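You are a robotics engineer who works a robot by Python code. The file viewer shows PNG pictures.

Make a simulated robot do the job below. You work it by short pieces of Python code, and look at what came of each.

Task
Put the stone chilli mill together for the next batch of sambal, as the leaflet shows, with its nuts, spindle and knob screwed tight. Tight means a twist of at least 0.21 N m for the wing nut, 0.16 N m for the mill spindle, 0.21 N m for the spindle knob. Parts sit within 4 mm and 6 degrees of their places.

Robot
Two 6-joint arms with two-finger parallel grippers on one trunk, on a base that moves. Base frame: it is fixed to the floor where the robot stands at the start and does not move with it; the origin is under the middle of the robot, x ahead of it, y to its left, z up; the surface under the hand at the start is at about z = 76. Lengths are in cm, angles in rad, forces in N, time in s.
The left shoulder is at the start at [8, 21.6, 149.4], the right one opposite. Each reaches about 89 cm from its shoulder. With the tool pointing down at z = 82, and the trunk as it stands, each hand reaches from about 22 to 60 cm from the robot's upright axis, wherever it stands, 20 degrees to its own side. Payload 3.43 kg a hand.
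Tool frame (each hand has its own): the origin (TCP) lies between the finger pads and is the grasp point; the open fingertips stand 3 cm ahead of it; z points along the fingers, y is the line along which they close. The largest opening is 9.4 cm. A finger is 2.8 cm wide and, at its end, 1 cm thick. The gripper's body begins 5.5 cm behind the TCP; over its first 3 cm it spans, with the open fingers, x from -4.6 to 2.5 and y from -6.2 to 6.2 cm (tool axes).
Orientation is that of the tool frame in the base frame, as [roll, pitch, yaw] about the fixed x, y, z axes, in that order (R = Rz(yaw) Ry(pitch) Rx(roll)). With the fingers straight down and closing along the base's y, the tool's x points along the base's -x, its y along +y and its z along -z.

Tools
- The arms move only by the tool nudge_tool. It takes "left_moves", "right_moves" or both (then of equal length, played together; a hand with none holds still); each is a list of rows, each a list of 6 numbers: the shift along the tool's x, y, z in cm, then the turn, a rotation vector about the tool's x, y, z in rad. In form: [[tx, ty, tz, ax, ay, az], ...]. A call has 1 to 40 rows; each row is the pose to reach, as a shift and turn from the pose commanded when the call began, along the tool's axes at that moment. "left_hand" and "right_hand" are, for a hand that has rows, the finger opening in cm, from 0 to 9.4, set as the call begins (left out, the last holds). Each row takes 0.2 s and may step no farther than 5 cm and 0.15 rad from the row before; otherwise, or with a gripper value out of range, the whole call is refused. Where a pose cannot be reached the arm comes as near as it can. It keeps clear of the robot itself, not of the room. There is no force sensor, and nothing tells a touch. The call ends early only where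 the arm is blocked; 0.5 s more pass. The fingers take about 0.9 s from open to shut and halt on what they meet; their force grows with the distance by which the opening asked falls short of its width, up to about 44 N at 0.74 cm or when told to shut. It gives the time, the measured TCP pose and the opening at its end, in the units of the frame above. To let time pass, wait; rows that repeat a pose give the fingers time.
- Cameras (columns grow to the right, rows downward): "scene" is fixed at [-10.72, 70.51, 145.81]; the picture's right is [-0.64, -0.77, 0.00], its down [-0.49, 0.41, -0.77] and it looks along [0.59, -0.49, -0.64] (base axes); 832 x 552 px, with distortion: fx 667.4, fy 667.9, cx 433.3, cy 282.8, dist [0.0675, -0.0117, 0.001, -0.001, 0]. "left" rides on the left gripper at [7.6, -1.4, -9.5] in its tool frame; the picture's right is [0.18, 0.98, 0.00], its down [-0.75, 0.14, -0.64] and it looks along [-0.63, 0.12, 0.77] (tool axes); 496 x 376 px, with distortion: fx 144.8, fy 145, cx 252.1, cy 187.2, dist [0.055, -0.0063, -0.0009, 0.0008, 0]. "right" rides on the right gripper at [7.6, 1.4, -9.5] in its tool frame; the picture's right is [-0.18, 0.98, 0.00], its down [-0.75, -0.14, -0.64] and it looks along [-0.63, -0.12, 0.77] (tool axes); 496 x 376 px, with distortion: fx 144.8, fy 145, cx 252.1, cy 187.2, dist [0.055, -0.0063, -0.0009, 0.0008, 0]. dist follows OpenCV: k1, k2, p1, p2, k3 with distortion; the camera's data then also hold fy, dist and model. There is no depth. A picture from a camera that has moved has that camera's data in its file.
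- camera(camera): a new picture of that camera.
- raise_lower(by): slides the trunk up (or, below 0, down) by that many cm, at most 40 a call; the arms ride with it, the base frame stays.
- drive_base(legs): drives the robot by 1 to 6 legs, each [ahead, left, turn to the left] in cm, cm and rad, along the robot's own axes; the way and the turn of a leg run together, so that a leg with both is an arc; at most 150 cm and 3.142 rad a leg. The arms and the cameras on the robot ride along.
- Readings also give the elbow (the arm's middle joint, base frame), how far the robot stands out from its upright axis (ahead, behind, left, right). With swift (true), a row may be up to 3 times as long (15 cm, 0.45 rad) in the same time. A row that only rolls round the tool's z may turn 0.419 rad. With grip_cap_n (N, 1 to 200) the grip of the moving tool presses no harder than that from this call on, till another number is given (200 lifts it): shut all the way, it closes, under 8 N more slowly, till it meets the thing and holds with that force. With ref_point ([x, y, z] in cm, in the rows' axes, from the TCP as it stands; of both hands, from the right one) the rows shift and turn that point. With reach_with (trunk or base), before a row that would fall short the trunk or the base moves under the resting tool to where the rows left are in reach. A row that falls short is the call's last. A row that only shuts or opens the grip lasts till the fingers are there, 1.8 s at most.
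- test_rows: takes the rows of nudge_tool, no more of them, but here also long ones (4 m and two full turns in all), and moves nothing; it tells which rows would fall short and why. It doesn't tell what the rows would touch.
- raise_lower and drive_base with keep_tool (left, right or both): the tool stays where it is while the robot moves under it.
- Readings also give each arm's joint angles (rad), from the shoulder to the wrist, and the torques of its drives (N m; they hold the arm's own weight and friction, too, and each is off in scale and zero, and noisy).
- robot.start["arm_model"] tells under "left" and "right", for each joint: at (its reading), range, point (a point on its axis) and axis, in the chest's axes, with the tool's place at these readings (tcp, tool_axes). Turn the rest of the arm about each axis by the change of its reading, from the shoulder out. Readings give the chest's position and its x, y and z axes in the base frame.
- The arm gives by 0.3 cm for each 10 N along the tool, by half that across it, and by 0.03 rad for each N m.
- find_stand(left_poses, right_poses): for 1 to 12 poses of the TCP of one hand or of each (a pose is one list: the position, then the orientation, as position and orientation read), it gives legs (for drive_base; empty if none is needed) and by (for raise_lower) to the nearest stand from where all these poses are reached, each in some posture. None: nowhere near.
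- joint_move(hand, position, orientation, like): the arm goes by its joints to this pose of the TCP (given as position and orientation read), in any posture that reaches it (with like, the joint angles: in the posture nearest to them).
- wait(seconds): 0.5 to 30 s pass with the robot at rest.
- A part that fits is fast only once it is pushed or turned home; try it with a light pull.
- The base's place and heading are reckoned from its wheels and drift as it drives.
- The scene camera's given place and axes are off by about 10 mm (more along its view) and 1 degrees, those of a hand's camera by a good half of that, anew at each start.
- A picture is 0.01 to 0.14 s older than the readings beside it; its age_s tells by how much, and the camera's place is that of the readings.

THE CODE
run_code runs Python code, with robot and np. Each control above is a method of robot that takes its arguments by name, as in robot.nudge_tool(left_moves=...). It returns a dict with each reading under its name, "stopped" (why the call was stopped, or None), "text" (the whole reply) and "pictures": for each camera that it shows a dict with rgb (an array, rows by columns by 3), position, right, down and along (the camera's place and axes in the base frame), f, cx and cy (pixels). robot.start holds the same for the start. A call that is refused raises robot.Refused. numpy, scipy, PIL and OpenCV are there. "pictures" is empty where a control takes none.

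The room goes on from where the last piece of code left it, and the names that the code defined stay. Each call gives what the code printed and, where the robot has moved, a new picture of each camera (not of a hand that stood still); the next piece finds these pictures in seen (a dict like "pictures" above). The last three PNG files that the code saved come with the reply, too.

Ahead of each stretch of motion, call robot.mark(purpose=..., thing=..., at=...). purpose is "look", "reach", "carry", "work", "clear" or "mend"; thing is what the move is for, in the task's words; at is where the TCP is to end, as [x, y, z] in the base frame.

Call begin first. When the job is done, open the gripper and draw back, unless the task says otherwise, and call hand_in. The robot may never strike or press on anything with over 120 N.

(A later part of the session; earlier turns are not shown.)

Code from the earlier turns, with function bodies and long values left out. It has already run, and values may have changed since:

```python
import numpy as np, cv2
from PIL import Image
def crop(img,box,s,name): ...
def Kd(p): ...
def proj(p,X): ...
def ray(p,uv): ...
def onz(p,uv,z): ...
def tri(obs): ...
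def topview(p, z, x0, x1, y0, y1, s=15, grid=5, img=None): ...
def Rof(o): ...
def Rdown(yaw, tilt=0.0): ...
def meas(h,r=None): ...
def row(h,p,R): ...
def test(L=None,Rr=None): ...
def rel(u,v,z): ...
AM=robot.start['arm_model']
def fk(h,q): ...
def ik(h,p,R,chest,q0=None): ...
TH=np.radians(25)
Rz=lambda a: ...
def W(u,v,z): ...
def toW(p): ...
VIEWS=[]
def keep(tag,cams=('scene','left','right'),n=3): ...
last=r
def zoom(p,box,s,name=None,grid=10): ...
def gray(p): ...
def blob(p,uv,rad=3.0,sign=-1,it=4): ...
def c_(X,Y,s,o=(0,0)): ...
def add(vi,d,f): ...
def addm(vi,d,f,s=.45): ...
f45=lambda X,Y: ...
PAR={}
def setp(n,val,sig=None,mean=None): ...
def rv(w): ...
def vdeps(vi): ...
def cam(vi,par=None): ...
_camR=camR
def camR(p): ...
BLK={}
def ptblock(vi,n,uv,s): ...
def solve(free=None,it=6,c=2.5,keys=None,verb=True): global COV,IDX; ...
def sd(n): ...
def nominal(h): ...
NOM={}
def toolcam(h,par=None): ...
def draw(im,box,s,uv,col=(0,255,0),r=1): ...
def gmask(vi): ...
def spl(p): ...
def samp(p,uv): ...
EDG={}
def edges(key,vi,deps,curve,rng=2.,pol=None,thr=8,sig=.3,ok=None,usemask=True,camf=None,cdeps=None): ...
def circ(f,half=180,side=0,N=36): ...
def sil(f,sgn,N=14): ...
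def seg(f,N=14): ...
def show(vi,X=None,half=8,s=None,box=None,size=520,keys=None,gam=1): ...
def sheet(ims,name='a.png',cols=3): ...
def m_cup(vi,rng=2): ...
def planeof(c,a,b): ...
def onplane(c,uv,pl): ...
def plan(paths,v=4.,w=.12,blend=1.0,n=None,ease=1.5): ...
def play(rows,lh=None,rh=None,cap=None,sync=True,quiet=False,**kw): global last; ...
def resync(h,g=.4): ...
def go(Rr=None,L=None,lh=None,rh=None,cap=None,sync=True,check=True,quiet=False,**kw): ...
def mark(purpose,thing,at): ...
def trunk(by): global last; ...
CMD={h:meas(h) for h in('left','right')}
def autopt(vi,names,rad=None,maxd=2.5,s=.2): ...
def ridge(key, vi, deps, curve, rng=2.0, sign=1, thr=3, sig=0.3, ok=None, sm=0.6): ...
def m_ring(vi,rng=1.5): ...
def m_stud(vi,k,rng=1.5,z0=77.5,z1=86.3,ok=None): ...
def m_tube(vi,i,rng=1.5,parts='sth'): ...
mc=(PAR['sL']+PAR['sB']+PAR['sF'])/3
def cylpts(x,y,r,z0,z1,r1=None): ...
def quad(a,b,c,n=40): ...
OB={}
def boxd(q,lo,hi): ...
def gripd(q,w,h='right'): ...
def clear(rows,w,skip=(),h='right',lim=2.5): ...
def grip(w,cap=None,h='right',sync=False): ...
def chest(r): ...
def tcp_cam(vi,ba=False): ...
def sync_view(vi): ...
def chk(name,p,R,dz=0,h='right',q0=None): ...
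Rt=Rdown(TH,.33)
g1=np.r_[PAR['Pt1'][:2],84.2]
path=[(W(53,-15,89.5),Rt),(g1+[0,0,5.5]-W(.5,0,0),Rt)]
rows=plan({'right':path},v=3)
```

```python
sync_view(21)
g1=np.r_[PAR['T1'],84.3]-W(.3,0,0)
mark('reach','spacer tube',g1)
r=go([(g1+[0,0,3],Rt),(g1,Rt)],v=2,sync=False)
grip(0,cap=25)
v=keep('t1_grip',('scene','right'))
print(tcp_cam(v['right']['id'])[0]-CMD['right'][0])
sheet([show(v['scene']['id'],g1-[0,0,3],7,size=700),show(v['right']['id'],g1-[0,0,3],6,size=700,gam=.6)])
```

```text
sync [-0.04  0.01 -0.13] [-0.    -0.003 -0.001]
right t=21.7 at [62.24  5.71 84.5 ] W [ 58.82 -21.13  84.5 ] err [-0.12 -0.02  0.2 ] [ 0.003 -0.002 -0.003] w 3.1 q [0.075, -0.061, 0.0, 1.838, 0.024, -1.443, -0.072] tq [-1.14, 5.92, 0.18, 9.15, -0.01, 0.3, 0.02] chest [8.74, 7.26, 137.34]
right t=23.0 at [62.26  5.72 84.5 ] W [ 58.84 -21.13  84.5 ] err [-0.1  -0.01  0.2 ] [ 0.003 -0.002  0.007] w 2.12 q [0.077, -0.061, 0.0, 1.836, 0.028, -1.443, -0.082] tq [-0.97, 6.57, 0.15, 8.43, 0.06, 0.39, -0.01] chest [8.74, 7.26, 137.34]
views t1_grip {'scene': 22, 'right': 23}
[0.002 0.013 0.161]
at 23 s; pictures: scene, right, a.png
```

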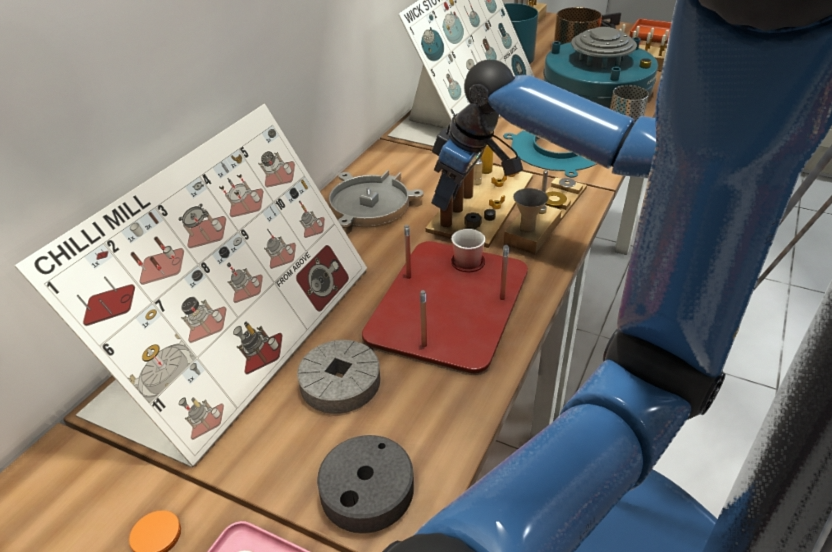

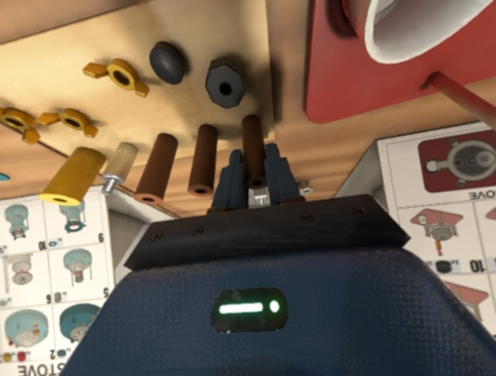

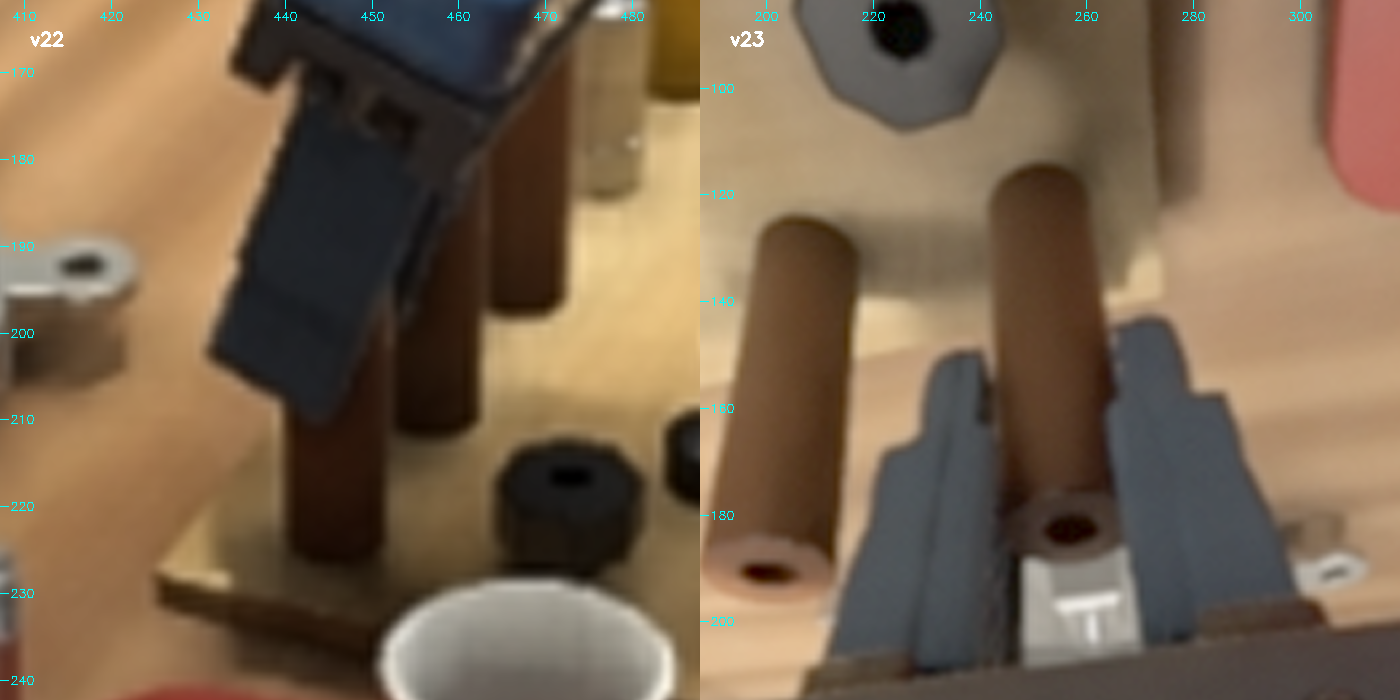

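```python
def toolpose(vi,par=None):
    par=par or PAR; p=VIEWS[vi]; vdeps(vi); t,Rn=NOM[p['cam']]
    if 'R0' not in p: p['R0']=_camR(p)
    e=par['v%d'%vi]; Rt_=rv(e[:3])@p['R0']@Rn.T
    return p['position']+e[3:]-Rt_@t,Rt_
HR0={}
def newheld(n,vi,origin,sig=(.15,.15,.05,.02,.02,.02),Rw=np.eye(3)):
    p,R=toolpose(vi); HR0[n]=R.T@Rw
    setp(n,np.r_[Rw.T@(np.array(origin)-p),0,0,0],sig)
def heldpose(n,p,R,par=None):
    par=par or PAR; h=par[n]; A=R@HR0[n]; return p+A@h[:3],A@rv(h[3:])
def inframe(ff,curve):
    def cv(par,cp):
        o,R=ff(par); X,I=curve(par,R.T@(cp-o)); return X@R.T+o,I@R.T+o
    return cv
def hedges(key,vi,n,vh,curve,*a,deps=(),**k):
    ff=lambda par:heldpose(n,*toolpose(vh,par),par)
    d=[n]+list(deps)+(['v%d'%vh] if vi!=vh else [])
    return edges(n+key,vi,d,inframe(ff,curve),*a,**k)
LT=7.78
def m_htube(n,vs,vh,rng=1.5,zs=2.2,sides=(1,-1)):
    for sg in(1,-1): hedges('s%d'%sg,vh,n,vh,sil(lambda P:(0,0,1.056,.2,4.2),sg,14),rng,thr=5)
    hedges('b',vh,n,vh,circ(lambda P:(0,0,0,1.056),75,0,14),rng,thr=5)
    hedges('h',vh,n,vh,circ(lambda P:(0,0,LT,.41),N=16),1.2,pol=(1,1,1),thr=2,usemask=False)
    if vs is not None:
        for sg in sides: hedges('s%d'%sg,vs,n,vh,sil(lambda P:(0,0,1.056,.2,zs),sg,10),rng,thr=5)
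        hedges('b',vs,n,vh,circ(lambda P:(0,0,0,1.056),75,0,12),rng,thr=5)
for i in'23': m_tube(23,i,2,'sbh')
m_stud(23,'B',2.5); solve(['v23'])
newheld('H1',23,[*PAR['T1'],PAR['tube'][2]])
for it in range(3):
    for i in'23': m_tube(23,i,1.5,'sbh')
    m_stud(23,'B',1.5); m_htube('H1',22,23); solve(['H1','v23'],verb=False)
solve(it=3)
print(PAR['H1'],sd('H1'),PAR['v23'],heldpose('H1',*toolpose(23))[0],PAR['T1'],'tool frame',HR0['H1']@PAR['H1'][:3],HR0['H1']@(PAR['H1'][:3]+rv(PAR['H1'][3:])@[0,0,LT]))
sheet([show(22,g1-[0,0,4],5,size=700),show(23,g1-[0,0,3],6,size=700,gam=.6)])
```

```text
rms 0.32 N 62
rms 0.39 N 1971
[ 0.441  0.198 -7.62  -0.002  0.01  -0.   ] [0.051 0.029 0.044 0.003 0.006 0.02 ] [ 0.     0.     0.001 -0.16  -0.03  -0.105] [62.646  5.916 76.733] [62.664  5.875] tool frame [ 2.03  -0.005  7.36 ] [-0.584 -0.026  0.032]
at 23 s; pictures: a.png
```

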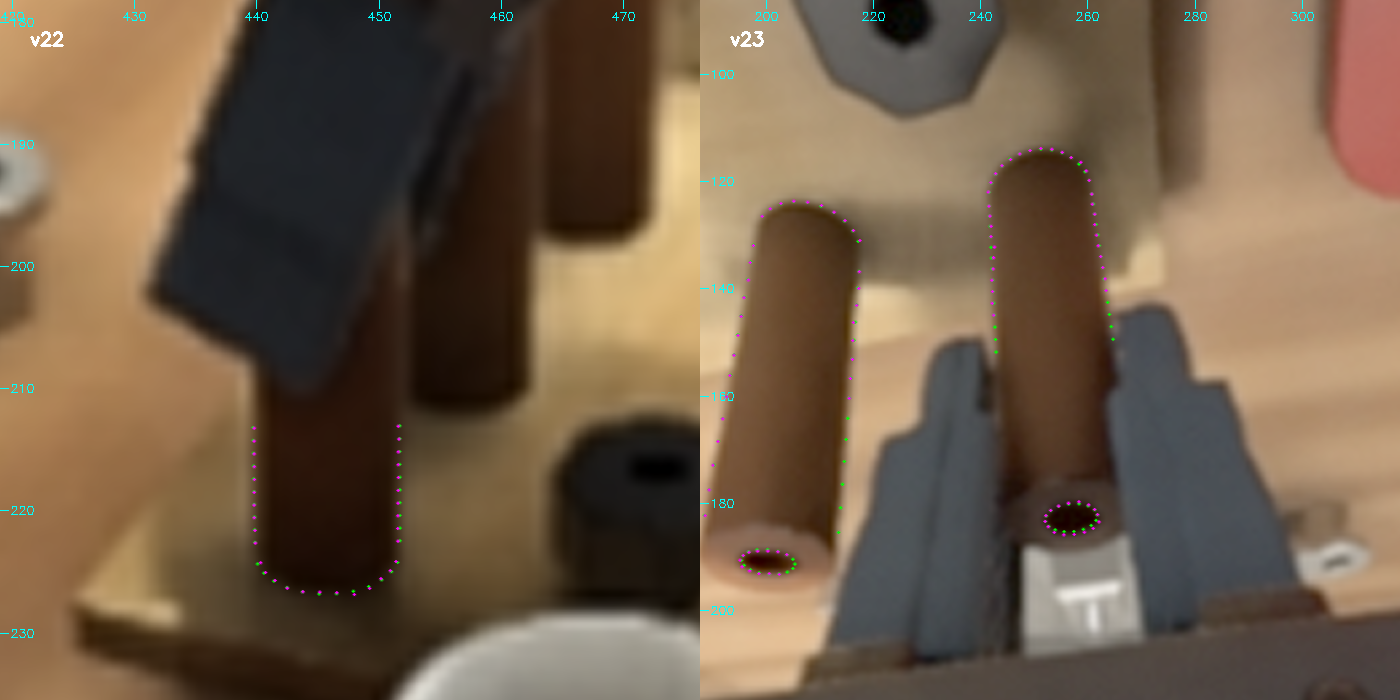

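```python
def m_studtop(vi,k,rng=1.5): edges('studtop'+k,vi,['s'+k,'stud'],circ(lambda P:(*P['s'+k],P['stud'][1],P['stud'][0]),55,180,10),rng,thr=5)
for it in range(2):
    for vi,ks in((9,'LBF'),(21,'B'),(4,'L'),(1,'F'),(2,'B')):
        for k in ks: m_studtop(vi,k)
    solve(['stud'])
print(PAR['stud'],sd('stud'))
def tool_for(n,o,R):
    """tool position that puts held thing n's origin at o with tool orientation R"""
    return np.array(o)-R@HR0[n]@PAR[n][:3]
def upright(n,R,gain=1.):
    ax=heldpose(n,np.zeros(3),R)[1][:,2]; return rv(gain*np.cross(ax,[0,0,1]))@R
sync_view(23)
ZS=PAR['stud'][1]
p0=CMD['right'][0]; pB=tool_for('H1',[*PAR['sB'],ZS+.5],Rt)
path=[(p0+[0,0,5],Rt),(p0+(pB-p0)*[.25,.25,0]+[0,0,pB[2]-p0[2]+.7],Rt),(pB+[0,0,.7]+(p0-pB)*[.1,.1,0],Rt),(pB,Rt)]
mark('carry','spacer tube',pB)
r=go(path,v=[3,4,4,1.5],sync=False)
if r:
    v=keep('t1_over',('scene','right')); vs,vh=v['scene']['id'],v['right']['id']
    sheet([show(vs,[*PAR['sB'],87],5,size=700),show(vh,[*PAR['sB'],87],7,size=700,gam=.7)])
```

```text
rms 0.41 N 488
rms 0.41 N 488
[ 0.384 86.885] [0.002 0.01 ]
sync [-0.16 -0.01  0.05] [ 0.    -0.003  0.006]
right t=25.2 at [55.08 20.01 95.33] W [58.38 -5.14 95.33] err [ 0.33 -0.09  0.32] [-0.004  0.001 -0.004] w 2.11 q [-0.393, 0.075, 0.0, 2.039, -0.131, -1.808, 0.346] tq [-1.54, 7.73, 0.24, 7.69, -0.11, 0.33, 0.05] chest [8.74, 7.25, 137.34]
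views t1_over {'scene': 24, 'right': 25}
at 25 s; pictures: scene, right, a.png
```

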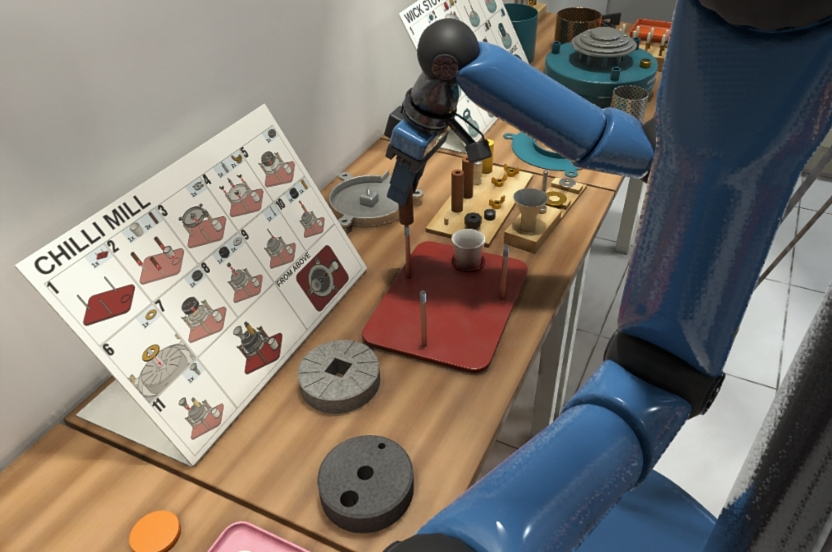

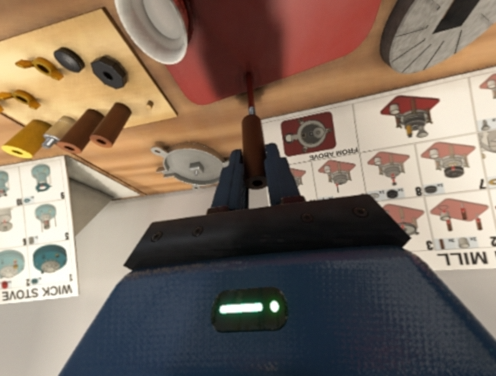

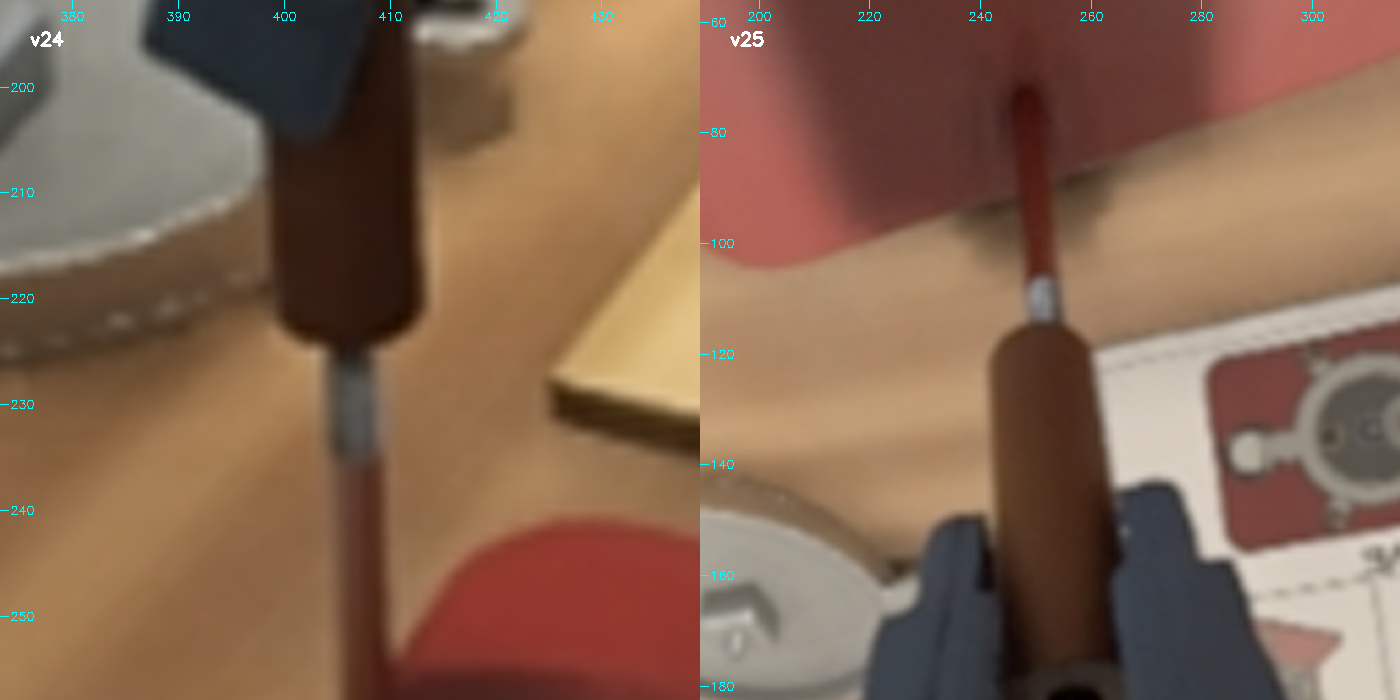

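```python
def relcov(f,names):
    v0=f(PAR); J=[];cols=[]
    for d in names:
        if d not in IDX: continue
        for j in range(len(PAR[d])):
            o=PAR[d][j]; PAR[d][j]=o+1e-5; J.append((f(PAR)-v0)/1e-5); PAR[d][j]=o; cols.append(IDX[d].start+j)
    J=np.array(J).T; return v0,np.sqrt(np.diag(J@COV[np.ix_(cols,cols)]@J.T))
def tube_off(n,vh,k):
    d,s=relcov(lambda P:np.r_[heldpose(n,*toolpose(vh,P),P)[0]-np.r_[P['s'+k],P['stud'][1]],heldpose(n,*toolpose(vh,P),P)[1][:2,2]],[n,'v%d'%vh,'s'+k,'stud'])
    print('bottom minus stud top, axis lean',d,'+-',s); return d
autopt(vh,['knob','n1','yel'],s=.35)
for it in range(3):
    for i in'23': m_tube(vh,i,1.5,'h')
    m_stud(vh,'B',1.5,z0=78,z1=85.3); m_htube('H1',vs,vh,2); solve(['H1','v%d'%vh],verb=False)
solve(it=3)
d=tube_off('H1',vh,'B'); print(PAR['H1'],PAR['v%d'%vh],toolpose(vh)[0]-CMD['right'][0])
sheet([show(vs,[*PAR['sB'],87],4,size=700),show(vh,[*PAR['sB'],87],7,size=700,gam=.7)])
```

```text
25 knob [-0.73 -0.89]; 25 n1 [-0.88 -0.96]; 25 yel [-0.74 -0.39]; 
rms 0.4 N 2191
bottom minus stud top, axis lean [ 0.161 -0.15   0.729  0.007  0.007] +- [0.023 0.013 0.039 0.005 0.003]
[ 0.446  0.2   -7.615 -0.002  0.006  0.   ] [ 0.    -0.     0.     0.034  0.025  0.024] [ 0.147 -0.107  0.191]
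at 25 s; pictures: a.png
```

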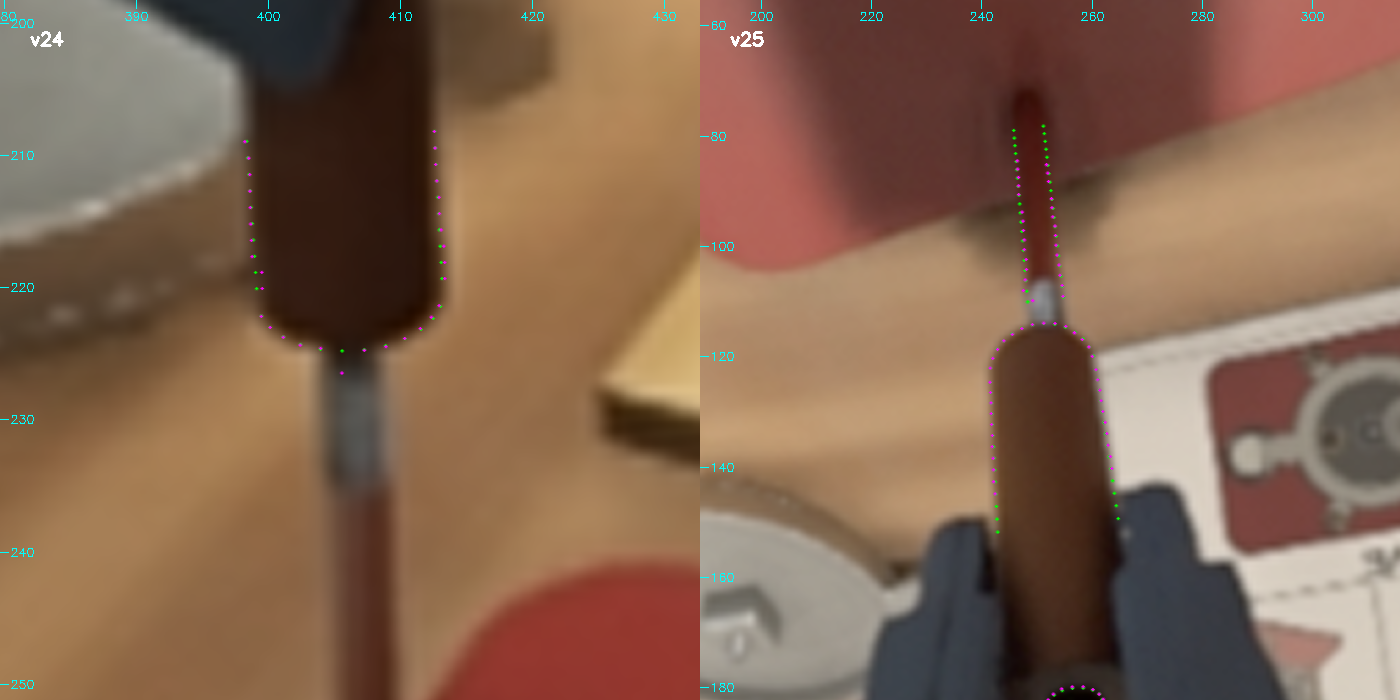

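```python
def shift(d,h='right',R=None,**k):
    p,R0=CMD[h]; k.setdefault('sync',False)
    return go(**{'Rr' if h=='right' else 'L':[(p+np.array(d,float),R0 if R is None else R)]},**k)
def meas_tube(n,k,others,tag='t',z1=85.0,zs=2.2,pts=('knob','n1','yel')):
    global vs,vh
    v=keep(tag,('scene','right')); vs,vh=v['scene']['id'],v['right']['id']
    autopt(vh,pts,s=.35)
    for it in range(3):
        for i in others: m_tube(vh,i,1.5,'h')
        m_stud(vh,k,2 if it==0 else 1.5,z0=78,z1=z1); m_htube(n,vs,vh,2.5 if it==0 else 1.5,zs); solve([n,'v%d'%vh],verb=False)
    solve([n,'v%d'%vh,'s'+k,'stud'],verb=False)
    d=tube_off(n,vh,k); print('held',PAR[n],'v',PAR['v%d'%vh],'tool-cmd',toolpose(vh)[0]-CMD['right'][0])
    sheet([show(vs,[*PAR['s'+k],87],4,size=700),show(vh,[*PAR['s'+k],87],7,size=700,gam=.7)])
    return d
sync_view(vh)
mark('carry','spacer tube',CMD['right'][0]-[0,0,10.7])
r=shift([-d[0],-d[1],-.5],n=2)
d=meas_tube('H1','B','23')
```

```text
sync [ 0.15 -0.11  0.19] [-0.005 -0.001 -0.005]
right t=25.9 at [54.93 20.27 94.71] W [58.35 -4.84 94.71] err [0.2  0.13 0.01] [-0.002  0.002 -0.001] w 2.11 q [-0.4, 0.07, 0.0, 2.025, -0.133, -1.789, 0.354] tq [-1.06, 7.28, 0.25, 8.27, -0.14, 0.34, 0.0] chest [8.74, 7.27, 137.34]
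views t {'scene': 26, 'right': 27}
27 knob [0.71 0.84]; 27 n1 [1.03 0.72]; 27 yel [1.28 0.62]; 
bottom minus stud top, axis lean [0.067 0.002 0.159 0.006 0.006] +- [0.019 0.011 0.026 0.003 0.002]
held [ 0.447  0.197 -7.608 -0.002  0.005  0.   ] v [ 0.     0.    -0.001 -0.06  -0.001  0.025] tool-cmd [ 0.067 -0.002 -0.077]
at 26 s; pictures: scene, right, a.png
```

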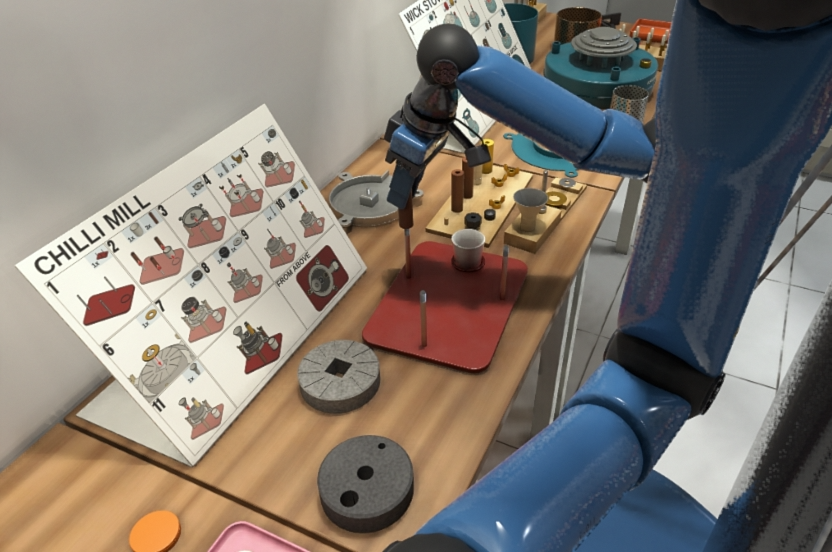

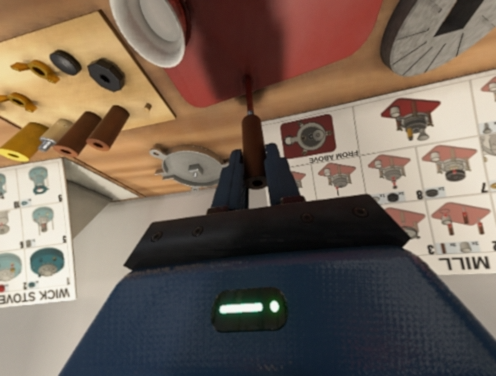

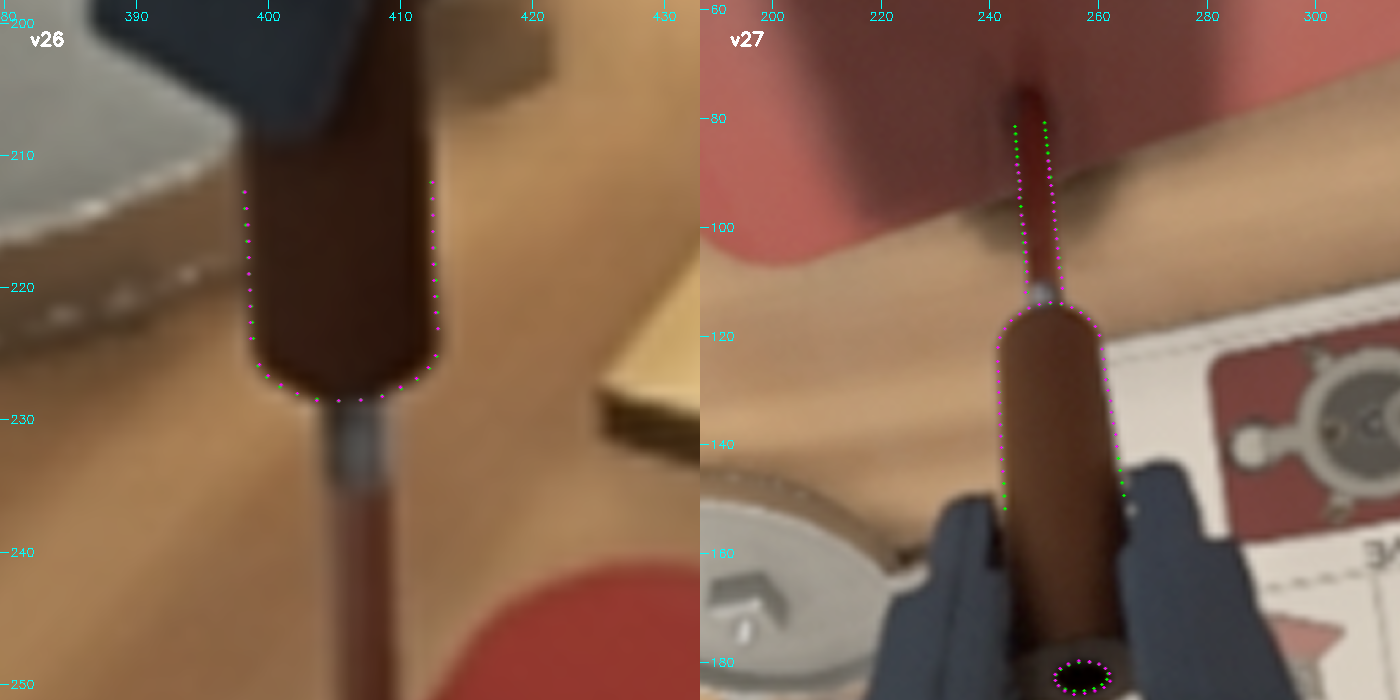

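```python
sync_view(vh)
p0,R0=CMD['right']; c=np.r_[-d[:2],0]
r=play({'right':[(p0+c,R0),(p0+c-[0,0,.15],R0),(p0+c-[0,0,.4],R0),(p0+c-[0,0,.7],R0)]},sync=False)
d=meas_tube('H1','B','23',z1=84.3)
```

```text
sync [ 0.07 -0.   -0.08] [-0.002 -0.001 -0.003]
right t=27.0 at [54.74 20.21 94.05] W [58.15 -4.82 94.05] err [0.01 0.07 0.13] [-0.004 -0.    -0.002] w 2.11 q [-0.405, 0.063, 0.0, 2.009, -0.136, -1.77, 0.361] tq [-1.5, 7.41, 0.15, 8.2, 0.26, 0.61, 0.03] chest [8.74, 7.23, 137.34]
views t {'scene': 28, 'right': 29}
29 knob [0.77 0.54]; 29 n1 [0.79 0.52]; 29 yel [0.39 0.63]; 
bottom minus stud top, axis lean [-0.061  0.087 -0.546  0.007  0.011] +- [0.019 0.011 0.026 0.003 0.002]
held [ 0.445  0.196 -7.606 -0.002  0.005  0.   ] v [ 0.     0.001 -0.     0.028 -0.097 -0.062] tool-cmd [-0.048  0.126 -0.007]
at 27 s; pictures: scene, right, a.png
```

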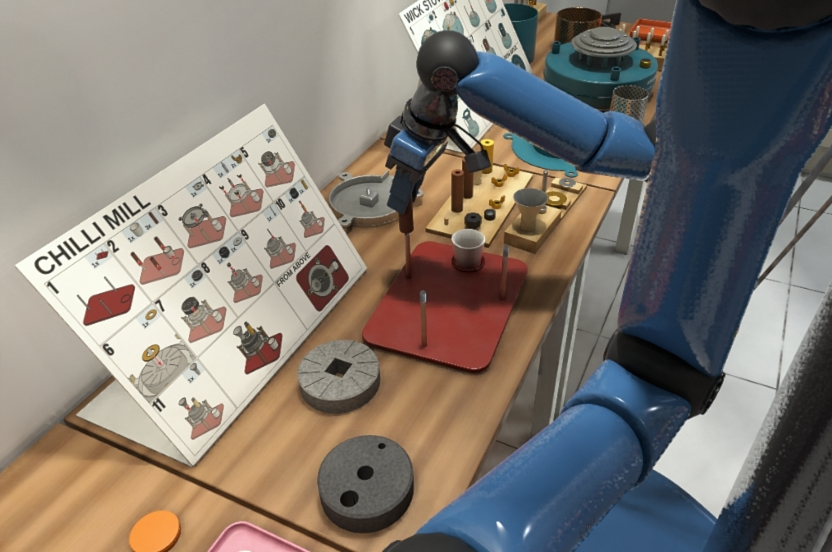

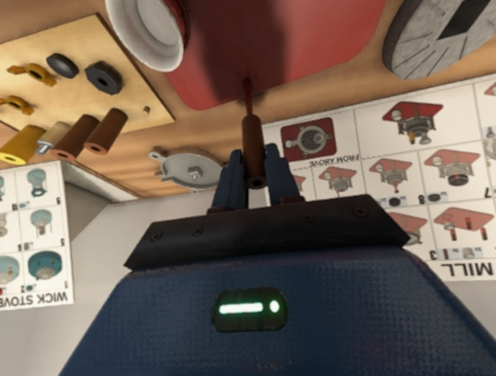

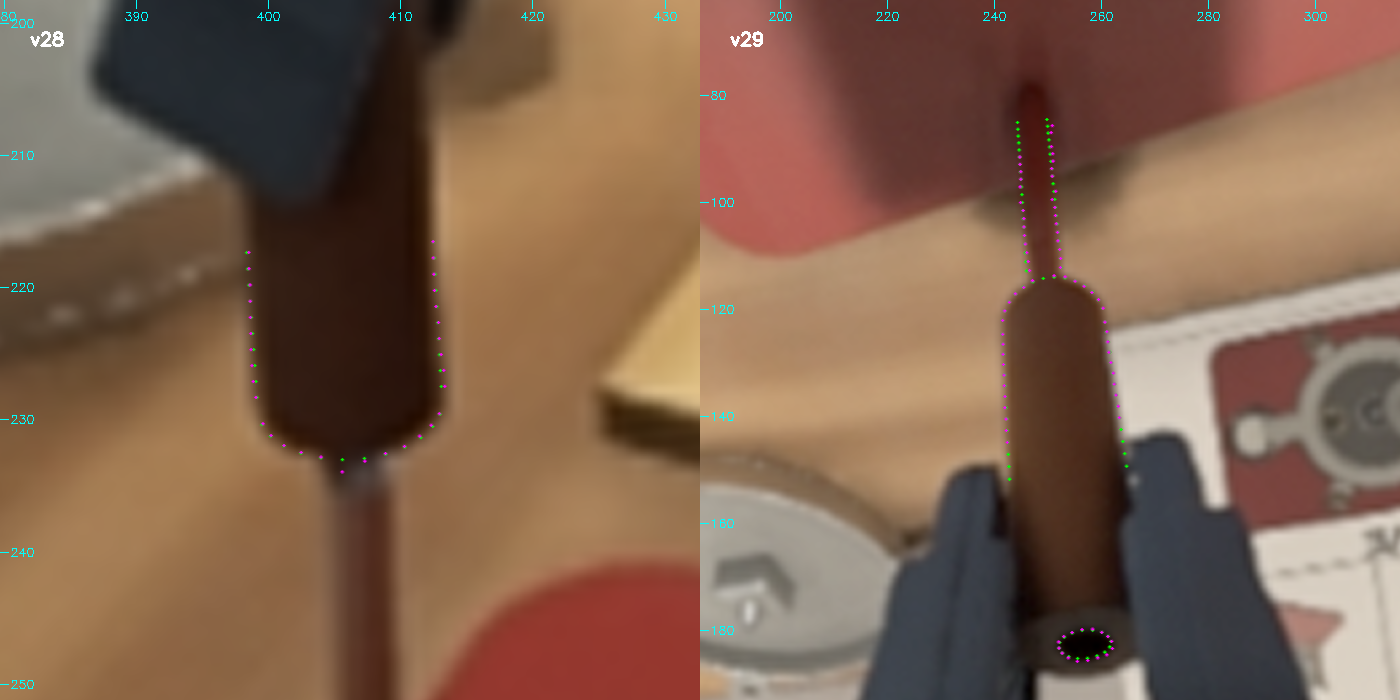

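```python
sync_view(vh)
R1=upright('H1',CMD['right'][1],.6)
pe=tool_for('H1',[*PAR['sB'],76.98],R1); pm=tool_for('H1',[*PAR['sB'],85.0],R1)
mark('carry','spacer tube',pe)
r=go([(pm,R1),(pe,R1)],v=[1,2],sync=False)
v=keep('t1_down',('scene','right')); vs,vh=v['scene']['id'],v['right']['id']
autopt(vh,['knob','n1','yel'],s=.35)
for it in range(3):
    for i in'23': m_tube(vh,i,1.5,'h')
    m_htube('H1',vs,vh,2); solve(['v%d'%vh],verb=False)
tube_off('H1',vh,'B')
sheet([show(vs,[*PAR['sB'],81],7,size=700),show(vh,[*PAR['sB'],81],7,size=700,gam=.7)])
def diffimg(a,b,box,s=4):
    d=np.abs(VIEWS[a]['rgb'].astype(int)-VIEWS[b]['rgb']).clip(0,63).astype(np.uint8)*4
    return zoom(dict(rgb=d),box,s)
Image.fromarray(diffimg(9,vs,(340,200,560,390))).save('b.png')
```

```text
sync [-0.05  0.13 -0.01] [-0.006  0.001 -0.   ]
right t=29.1 at [54.8  20.15 84.62] W [58.18 -4.9  84.62] err [0.09 0.03 0.03] [ 0.007  0.005 -0.002] w 2.12 q [-0.396, -0.007, 0.0, 1.784, -0.122, -1.47, 0.394] tq [-1.02, 6.38, 0.25, 8.98, -0.2, 0.01, -0.01] chest [8.75, 7.29, 137.34]
views t1_down {'scene': 30, 'right': 31}
31 knob [-1.29  1.45]; 
bottom minus stud top, axis lean [-0.048 -0.006 -9.977  0.007 -0.001] +- [0.043 0.035 0.03  0.001 0.001]
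at 29 s; pictures: scene, right, a.png, b.png
```

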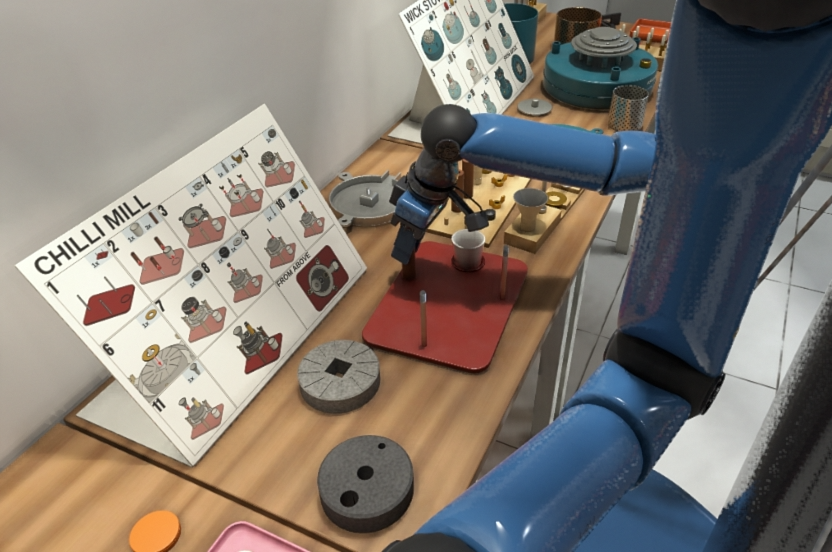

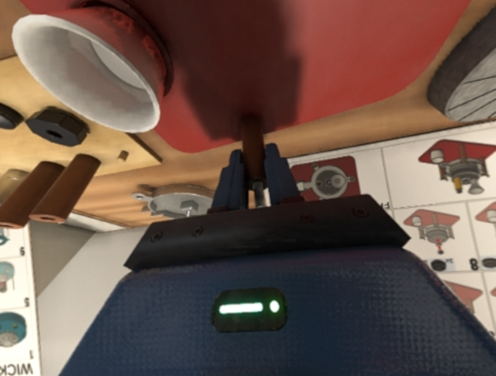

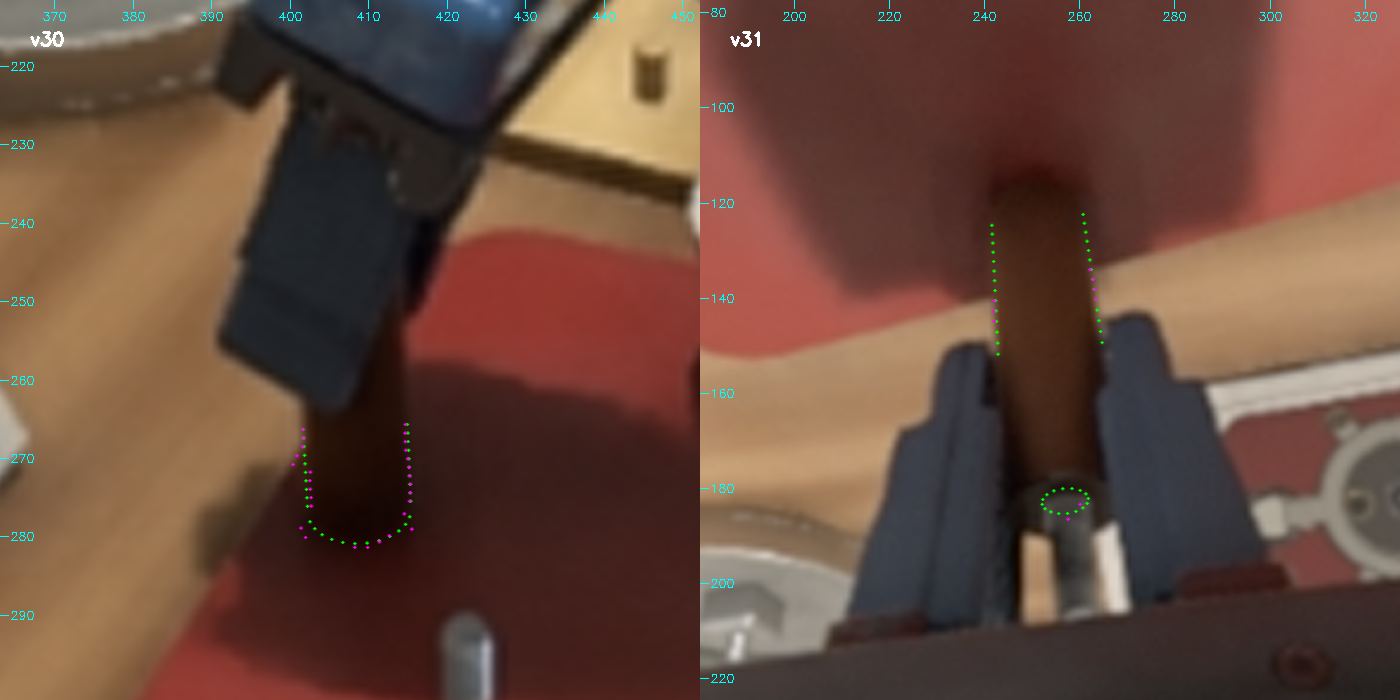

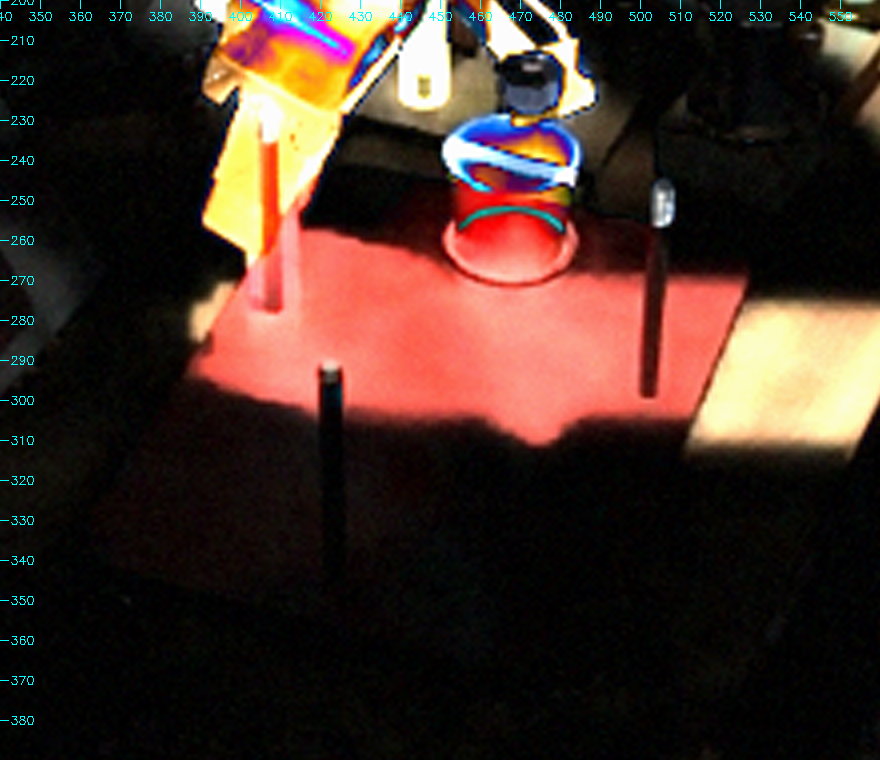

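```python
def dropview(*vis):
    for k in [k for k in BLK if (k[0]=='e' and k[2] in vis) or (k[0]=='p' and k[1] in vis)]: BLK.pop(k)
    for k in [k for k in EDG if k[1] in vis]: EDG.pop(k)
sync_view(31); dropview(30,31)
OB['tube1']=cylpts(*PAR['sB'],1.06,77,84.7)
def next_tube(i):
    g=np.r_[PAR['T'+i],84.35]-W(.3,0,0); p0,R0=CMD['right']
    mark('clear','spacer tube',p0+[0,0,7]); grip(3.1)
    path=[(p0+[0,0,7.3],R0),(g+[0,0,7.2],Rt),(g+[0,0,3.5],Rt),(g,Rt)]
    clear(plan({'right':path},v=[3.5,4,3,2])['right'],3.1,lim=1.5)
    mark('reach','spacer tube',g)
    r=go(path,v=[3.5,4,3,2],sync=False)
    return r,g
r,g2=next_tube('2')
v=keep('t2_at',('scene','right')); vs,vh=v['scene']['id'],v['right']['id']
autopt(vh,['knob','n1','n2','yel'],s=.35)
for it in range(3):
    for i in'23': m_tube(vh,i,2,'sbh')
    solve(['v%d'%vh],verb=False)
print(toolpose(vh)[0]-g2,(np.r_[PAR['T2'],84]-toolpose(vh)[0])@toolpose(vh)[1])
```

```text
sync [-0.01 -0.04 -0.11] [0.005 0.004 0.001]
right t=30.0 at [54.68 20.1  84.61] W [58.05 -4.89 84.61] err [-0.02  0.02  0.13] [ 0.005  0.003 -0.003] w 3.13 q [-0.396, -0.009, 0.0, 1.787, -0.122, -1.47, 0.394] tq [-0.86, 6.5, 0.3, 8.95, -0.15, 0.11, -0.05] chest [8.73, 7.25, 137.34]
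clearance {('studB', 'tip'): (0.8, 2), ('studB', 'finger'): (1.13, 0), ('tube1', 'tip'): (0.49, 0), ('tube1', 'finger'): (0.6, 0), ('tube2', 'tip'): (0.54, 11), ('tube2', 'finger'): (0.54, 11), ('tube3', 'finger'): (0.62, 11)}
right t=32.7 at [64.68  1.36 84.3 ] W [ 59.19 -26.1   84.3 ] err [ 0.1   0.1  -0.05] [ 0.001 -0.002 -0.004] w 3.13 q [0.223, -0.031, 0.0, 1.799, 0.075, -1.442, -0.218] tq [-0.77, 6.63, 0.18, 8.73, 0.12, 0.36, -0.03] chest [8.75, 7.25, 137.34]
views t2_at {'scene': 32, 'right': 33}
33 knob [2.33 1.42]; 33 n1 [2.74 1.86]; 33 n2 [3.1 1.2]; 33 yel [2.95 0.97]; 
[ 0.081  0.014 -0.21 ] [-0.163  0.022  0.205]
at 33 s; pictures: scene, right
```

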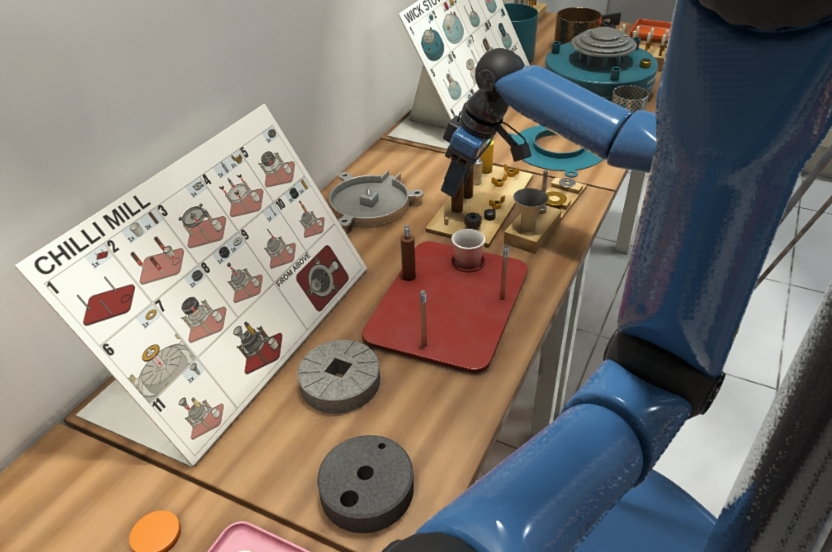

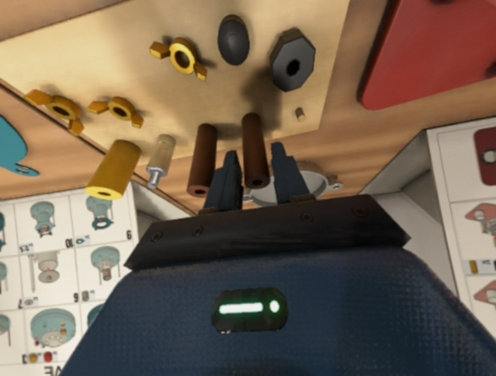

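```python
def grab_tube(n,i,others):
    global vs,vh
    sync_view(vh)
    grip(0,cap=25)
    v=keep('grip',('scene','right')); vs,vh=v['scene']['id'],v['right']['id']
    for it in range(3):
        autopt(vh,['knob','n1','n2','yel'],s=.35,maxd=4)
        for j in others: m_tube(vh,j,2,'sbh')
        solve(['v%d'%vh],verb=False)
    newheld(n,vh,[*PAR['T'+i],PAR['tube'][2]])
    for it in range(3):
        m_htube(n,vs,vh); solve([n,'v%d'%vh],verb=False)
    print(PAR[n],'tool frame',HR0[n]@PAR[n][:3],HR0[n]@(PAR[n][:3]+rv(PAR[n][3:])@[0,0,LT]))
    sync_view(vh)
def carry_tube(n,k,gap=.4):
    R1=upright(n,CMD['right'][1],.5); p0=CMD['right'][0]; pB=tool_for(n,[*PAR['s'+k],PAR['stud'][1]+gap],R1)
    path=[(p0+[0,0,5],R1),(p0+(pB-p0)*[.15,.15,0]+[0,0,pB[2]-p0[2]+1.1],R1),(pB+[0,0,1.1]+(p0-pB)*[.04,.04,0],R1),(pB,R1)]
    mark('carry','spacer tube',pB)
    return go(path,v=[3,4,4.5,1.],sync=False)
grab_tube('H2','2','3')
r=carry_tube('H2','L')
if r: d=meas_tube('H2','L','',pts=('knob',))
```

```text
sync [ 0.08  0.01 -0.21] [ 0.001 -0.003 -0.002]
right t=34.4 at [64.68  1.39 84.29] W [ 59.21 -26.08  84.29] err [0.02 0.12 0.15] [ 0.001 -0.    -0.002] w 2.13 q [0.222, -0.03, 0.0, 1.798, 0.075, -1.442, -0.218] tq [-0.64, 6.65, 0.24, 8.43, 0.11, 0.22, -0.04] chest [8.73, 7.26, 137.34]
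views grip {'scene': 34, 'right': 35}
35 knob [2.59 1.48]; 35 n1 [2.55 1.75]; 35 n2 [2.74 1.29]; 35 yel [2.36 1.18]; 
35 knob [0.34 0.01]; 35 n1 [-0.05  0.03]; 35 n2 [0.37 0.03]; 35 yel [0.15 0.32]; 
35 knob [0.27 0.07]; 35 n1 [-0.04  0.1 ]; 35 n2 [0.41 0.06]; 35 yel [0.17 0.31]; 
[ 0.216  0.111 -7.417  0.002  0.005 -0.   ] tool frame [2.19 0.01 7.09] [-0.37  -0.022 -0.256]
sync [-0.01  0.03 -0.03] [ 0.    -0.001 -0.002]
right t=37.5 at [41.35 27.63 95.66] W [49.15  7.57 95.66] err [-0.15 -0.42  0.99] [ 0.    -0.012 -0.003] w 2.09 q [-0.846, 0.075, 0.0, 2.046, -0.276, -1.883, 0.735] tq [-3.27, 4.48, 0.29, 1.33, 2.02, -0.16, 0.13] chest [8.57, 7.04, 137.38]
views t {'scene': 36, 'right': 37}
37 knob [0.85 0.87]; 
bottom minus stud top, axis lean [-0.011 -0.417  1.292 -0.011  0.004] +- [0.022 0.013 0.056 0.004 0.003]
held [ 0.238  0.103 -7.443  0.     0.004 -0.001] v [-0.     0.001 -0.001 -0.005  0.002 -0.04 ] tool-cmd [-0.129 -0.383  0.915]
at 38 s; pictures: scene, right, a.png
```

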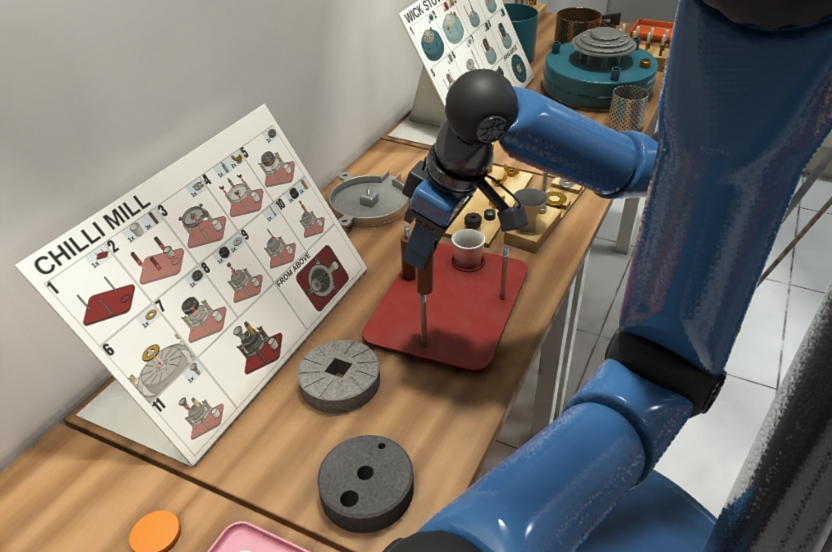

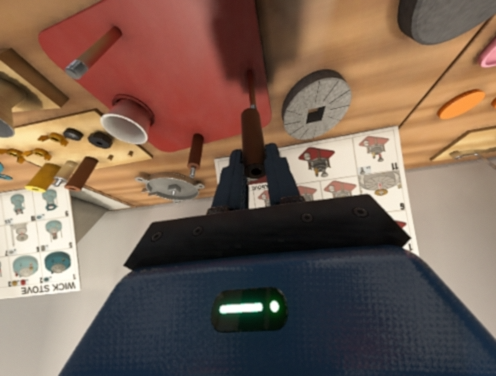

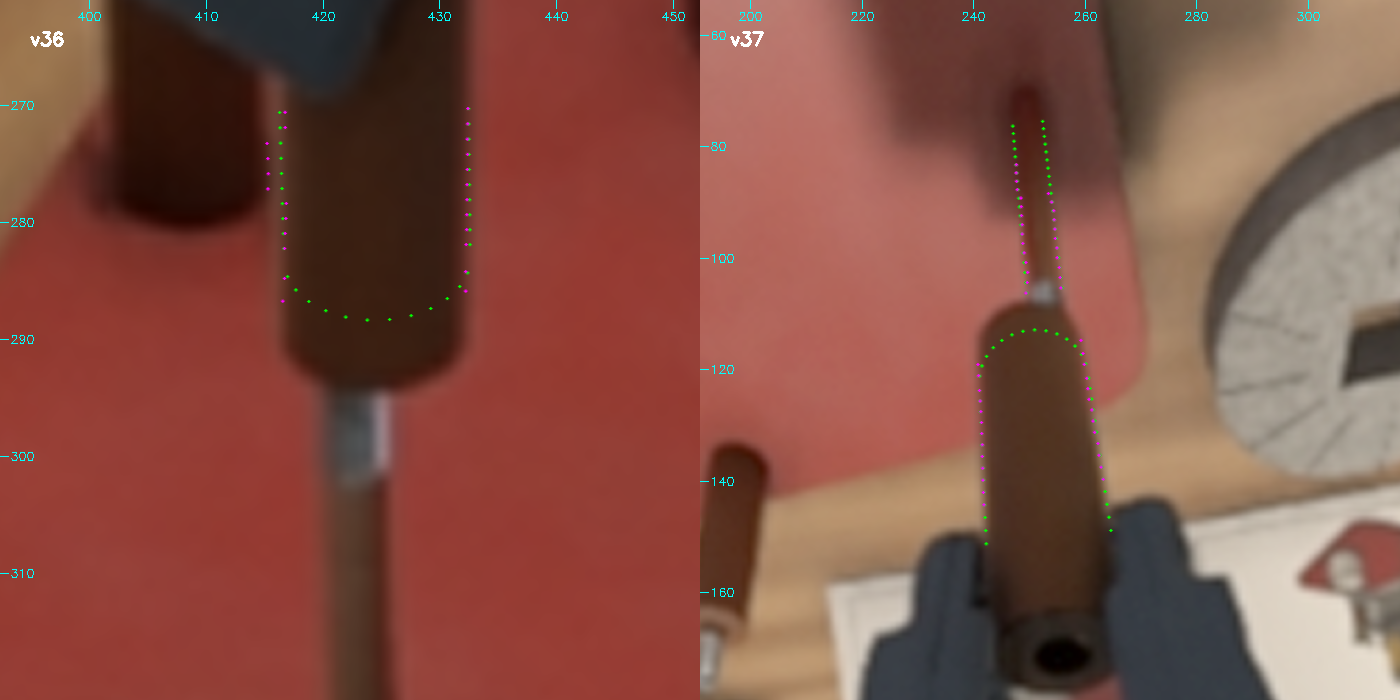

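```python
dropview(36,37)
mark('mend','spacer tube',CMD['right'][0]+[0,0,1.6])
r=shift([0,0,1.6],n=2)
v=keep('t2_up',('scene','right')); vs,vh=v['scene']['id'],v['right']['id']
sheet([zoom(VIEWS[9],(410,130,560,270),5),zoom(VIEWS[vs],(410,130,560,270),5)],cols=2)
sheet([show(vs,[*PAR['sL'],88],5,size=700),show(vh,[*PAR['sL'],90],8,size=700,gam=.7)],'b.png')
Image.fromarray(diffimg(9,vs,(340,130,600,390))).save('c.png')
```

```text
right t=38.3 at [41.37 27.79 96.96] W [49.24  7.7  96.96] err [-0.13 -0.26  0.69] [ 0.004 -0.001  0.001] w 2.09 q [-0.84, 0.093, 0.0, 2.072, -0.264, -1.923, 0.719] tq [-1.02, 8.06, 0.2, 7.18, -0.37, 0.17, -0.03] chest [8.43, 7.25, 137.25]
views t2_up {'scene': 38, 'right': 39}
at 38 s; pictures: scene, right, a.png, b.png, c.png
```

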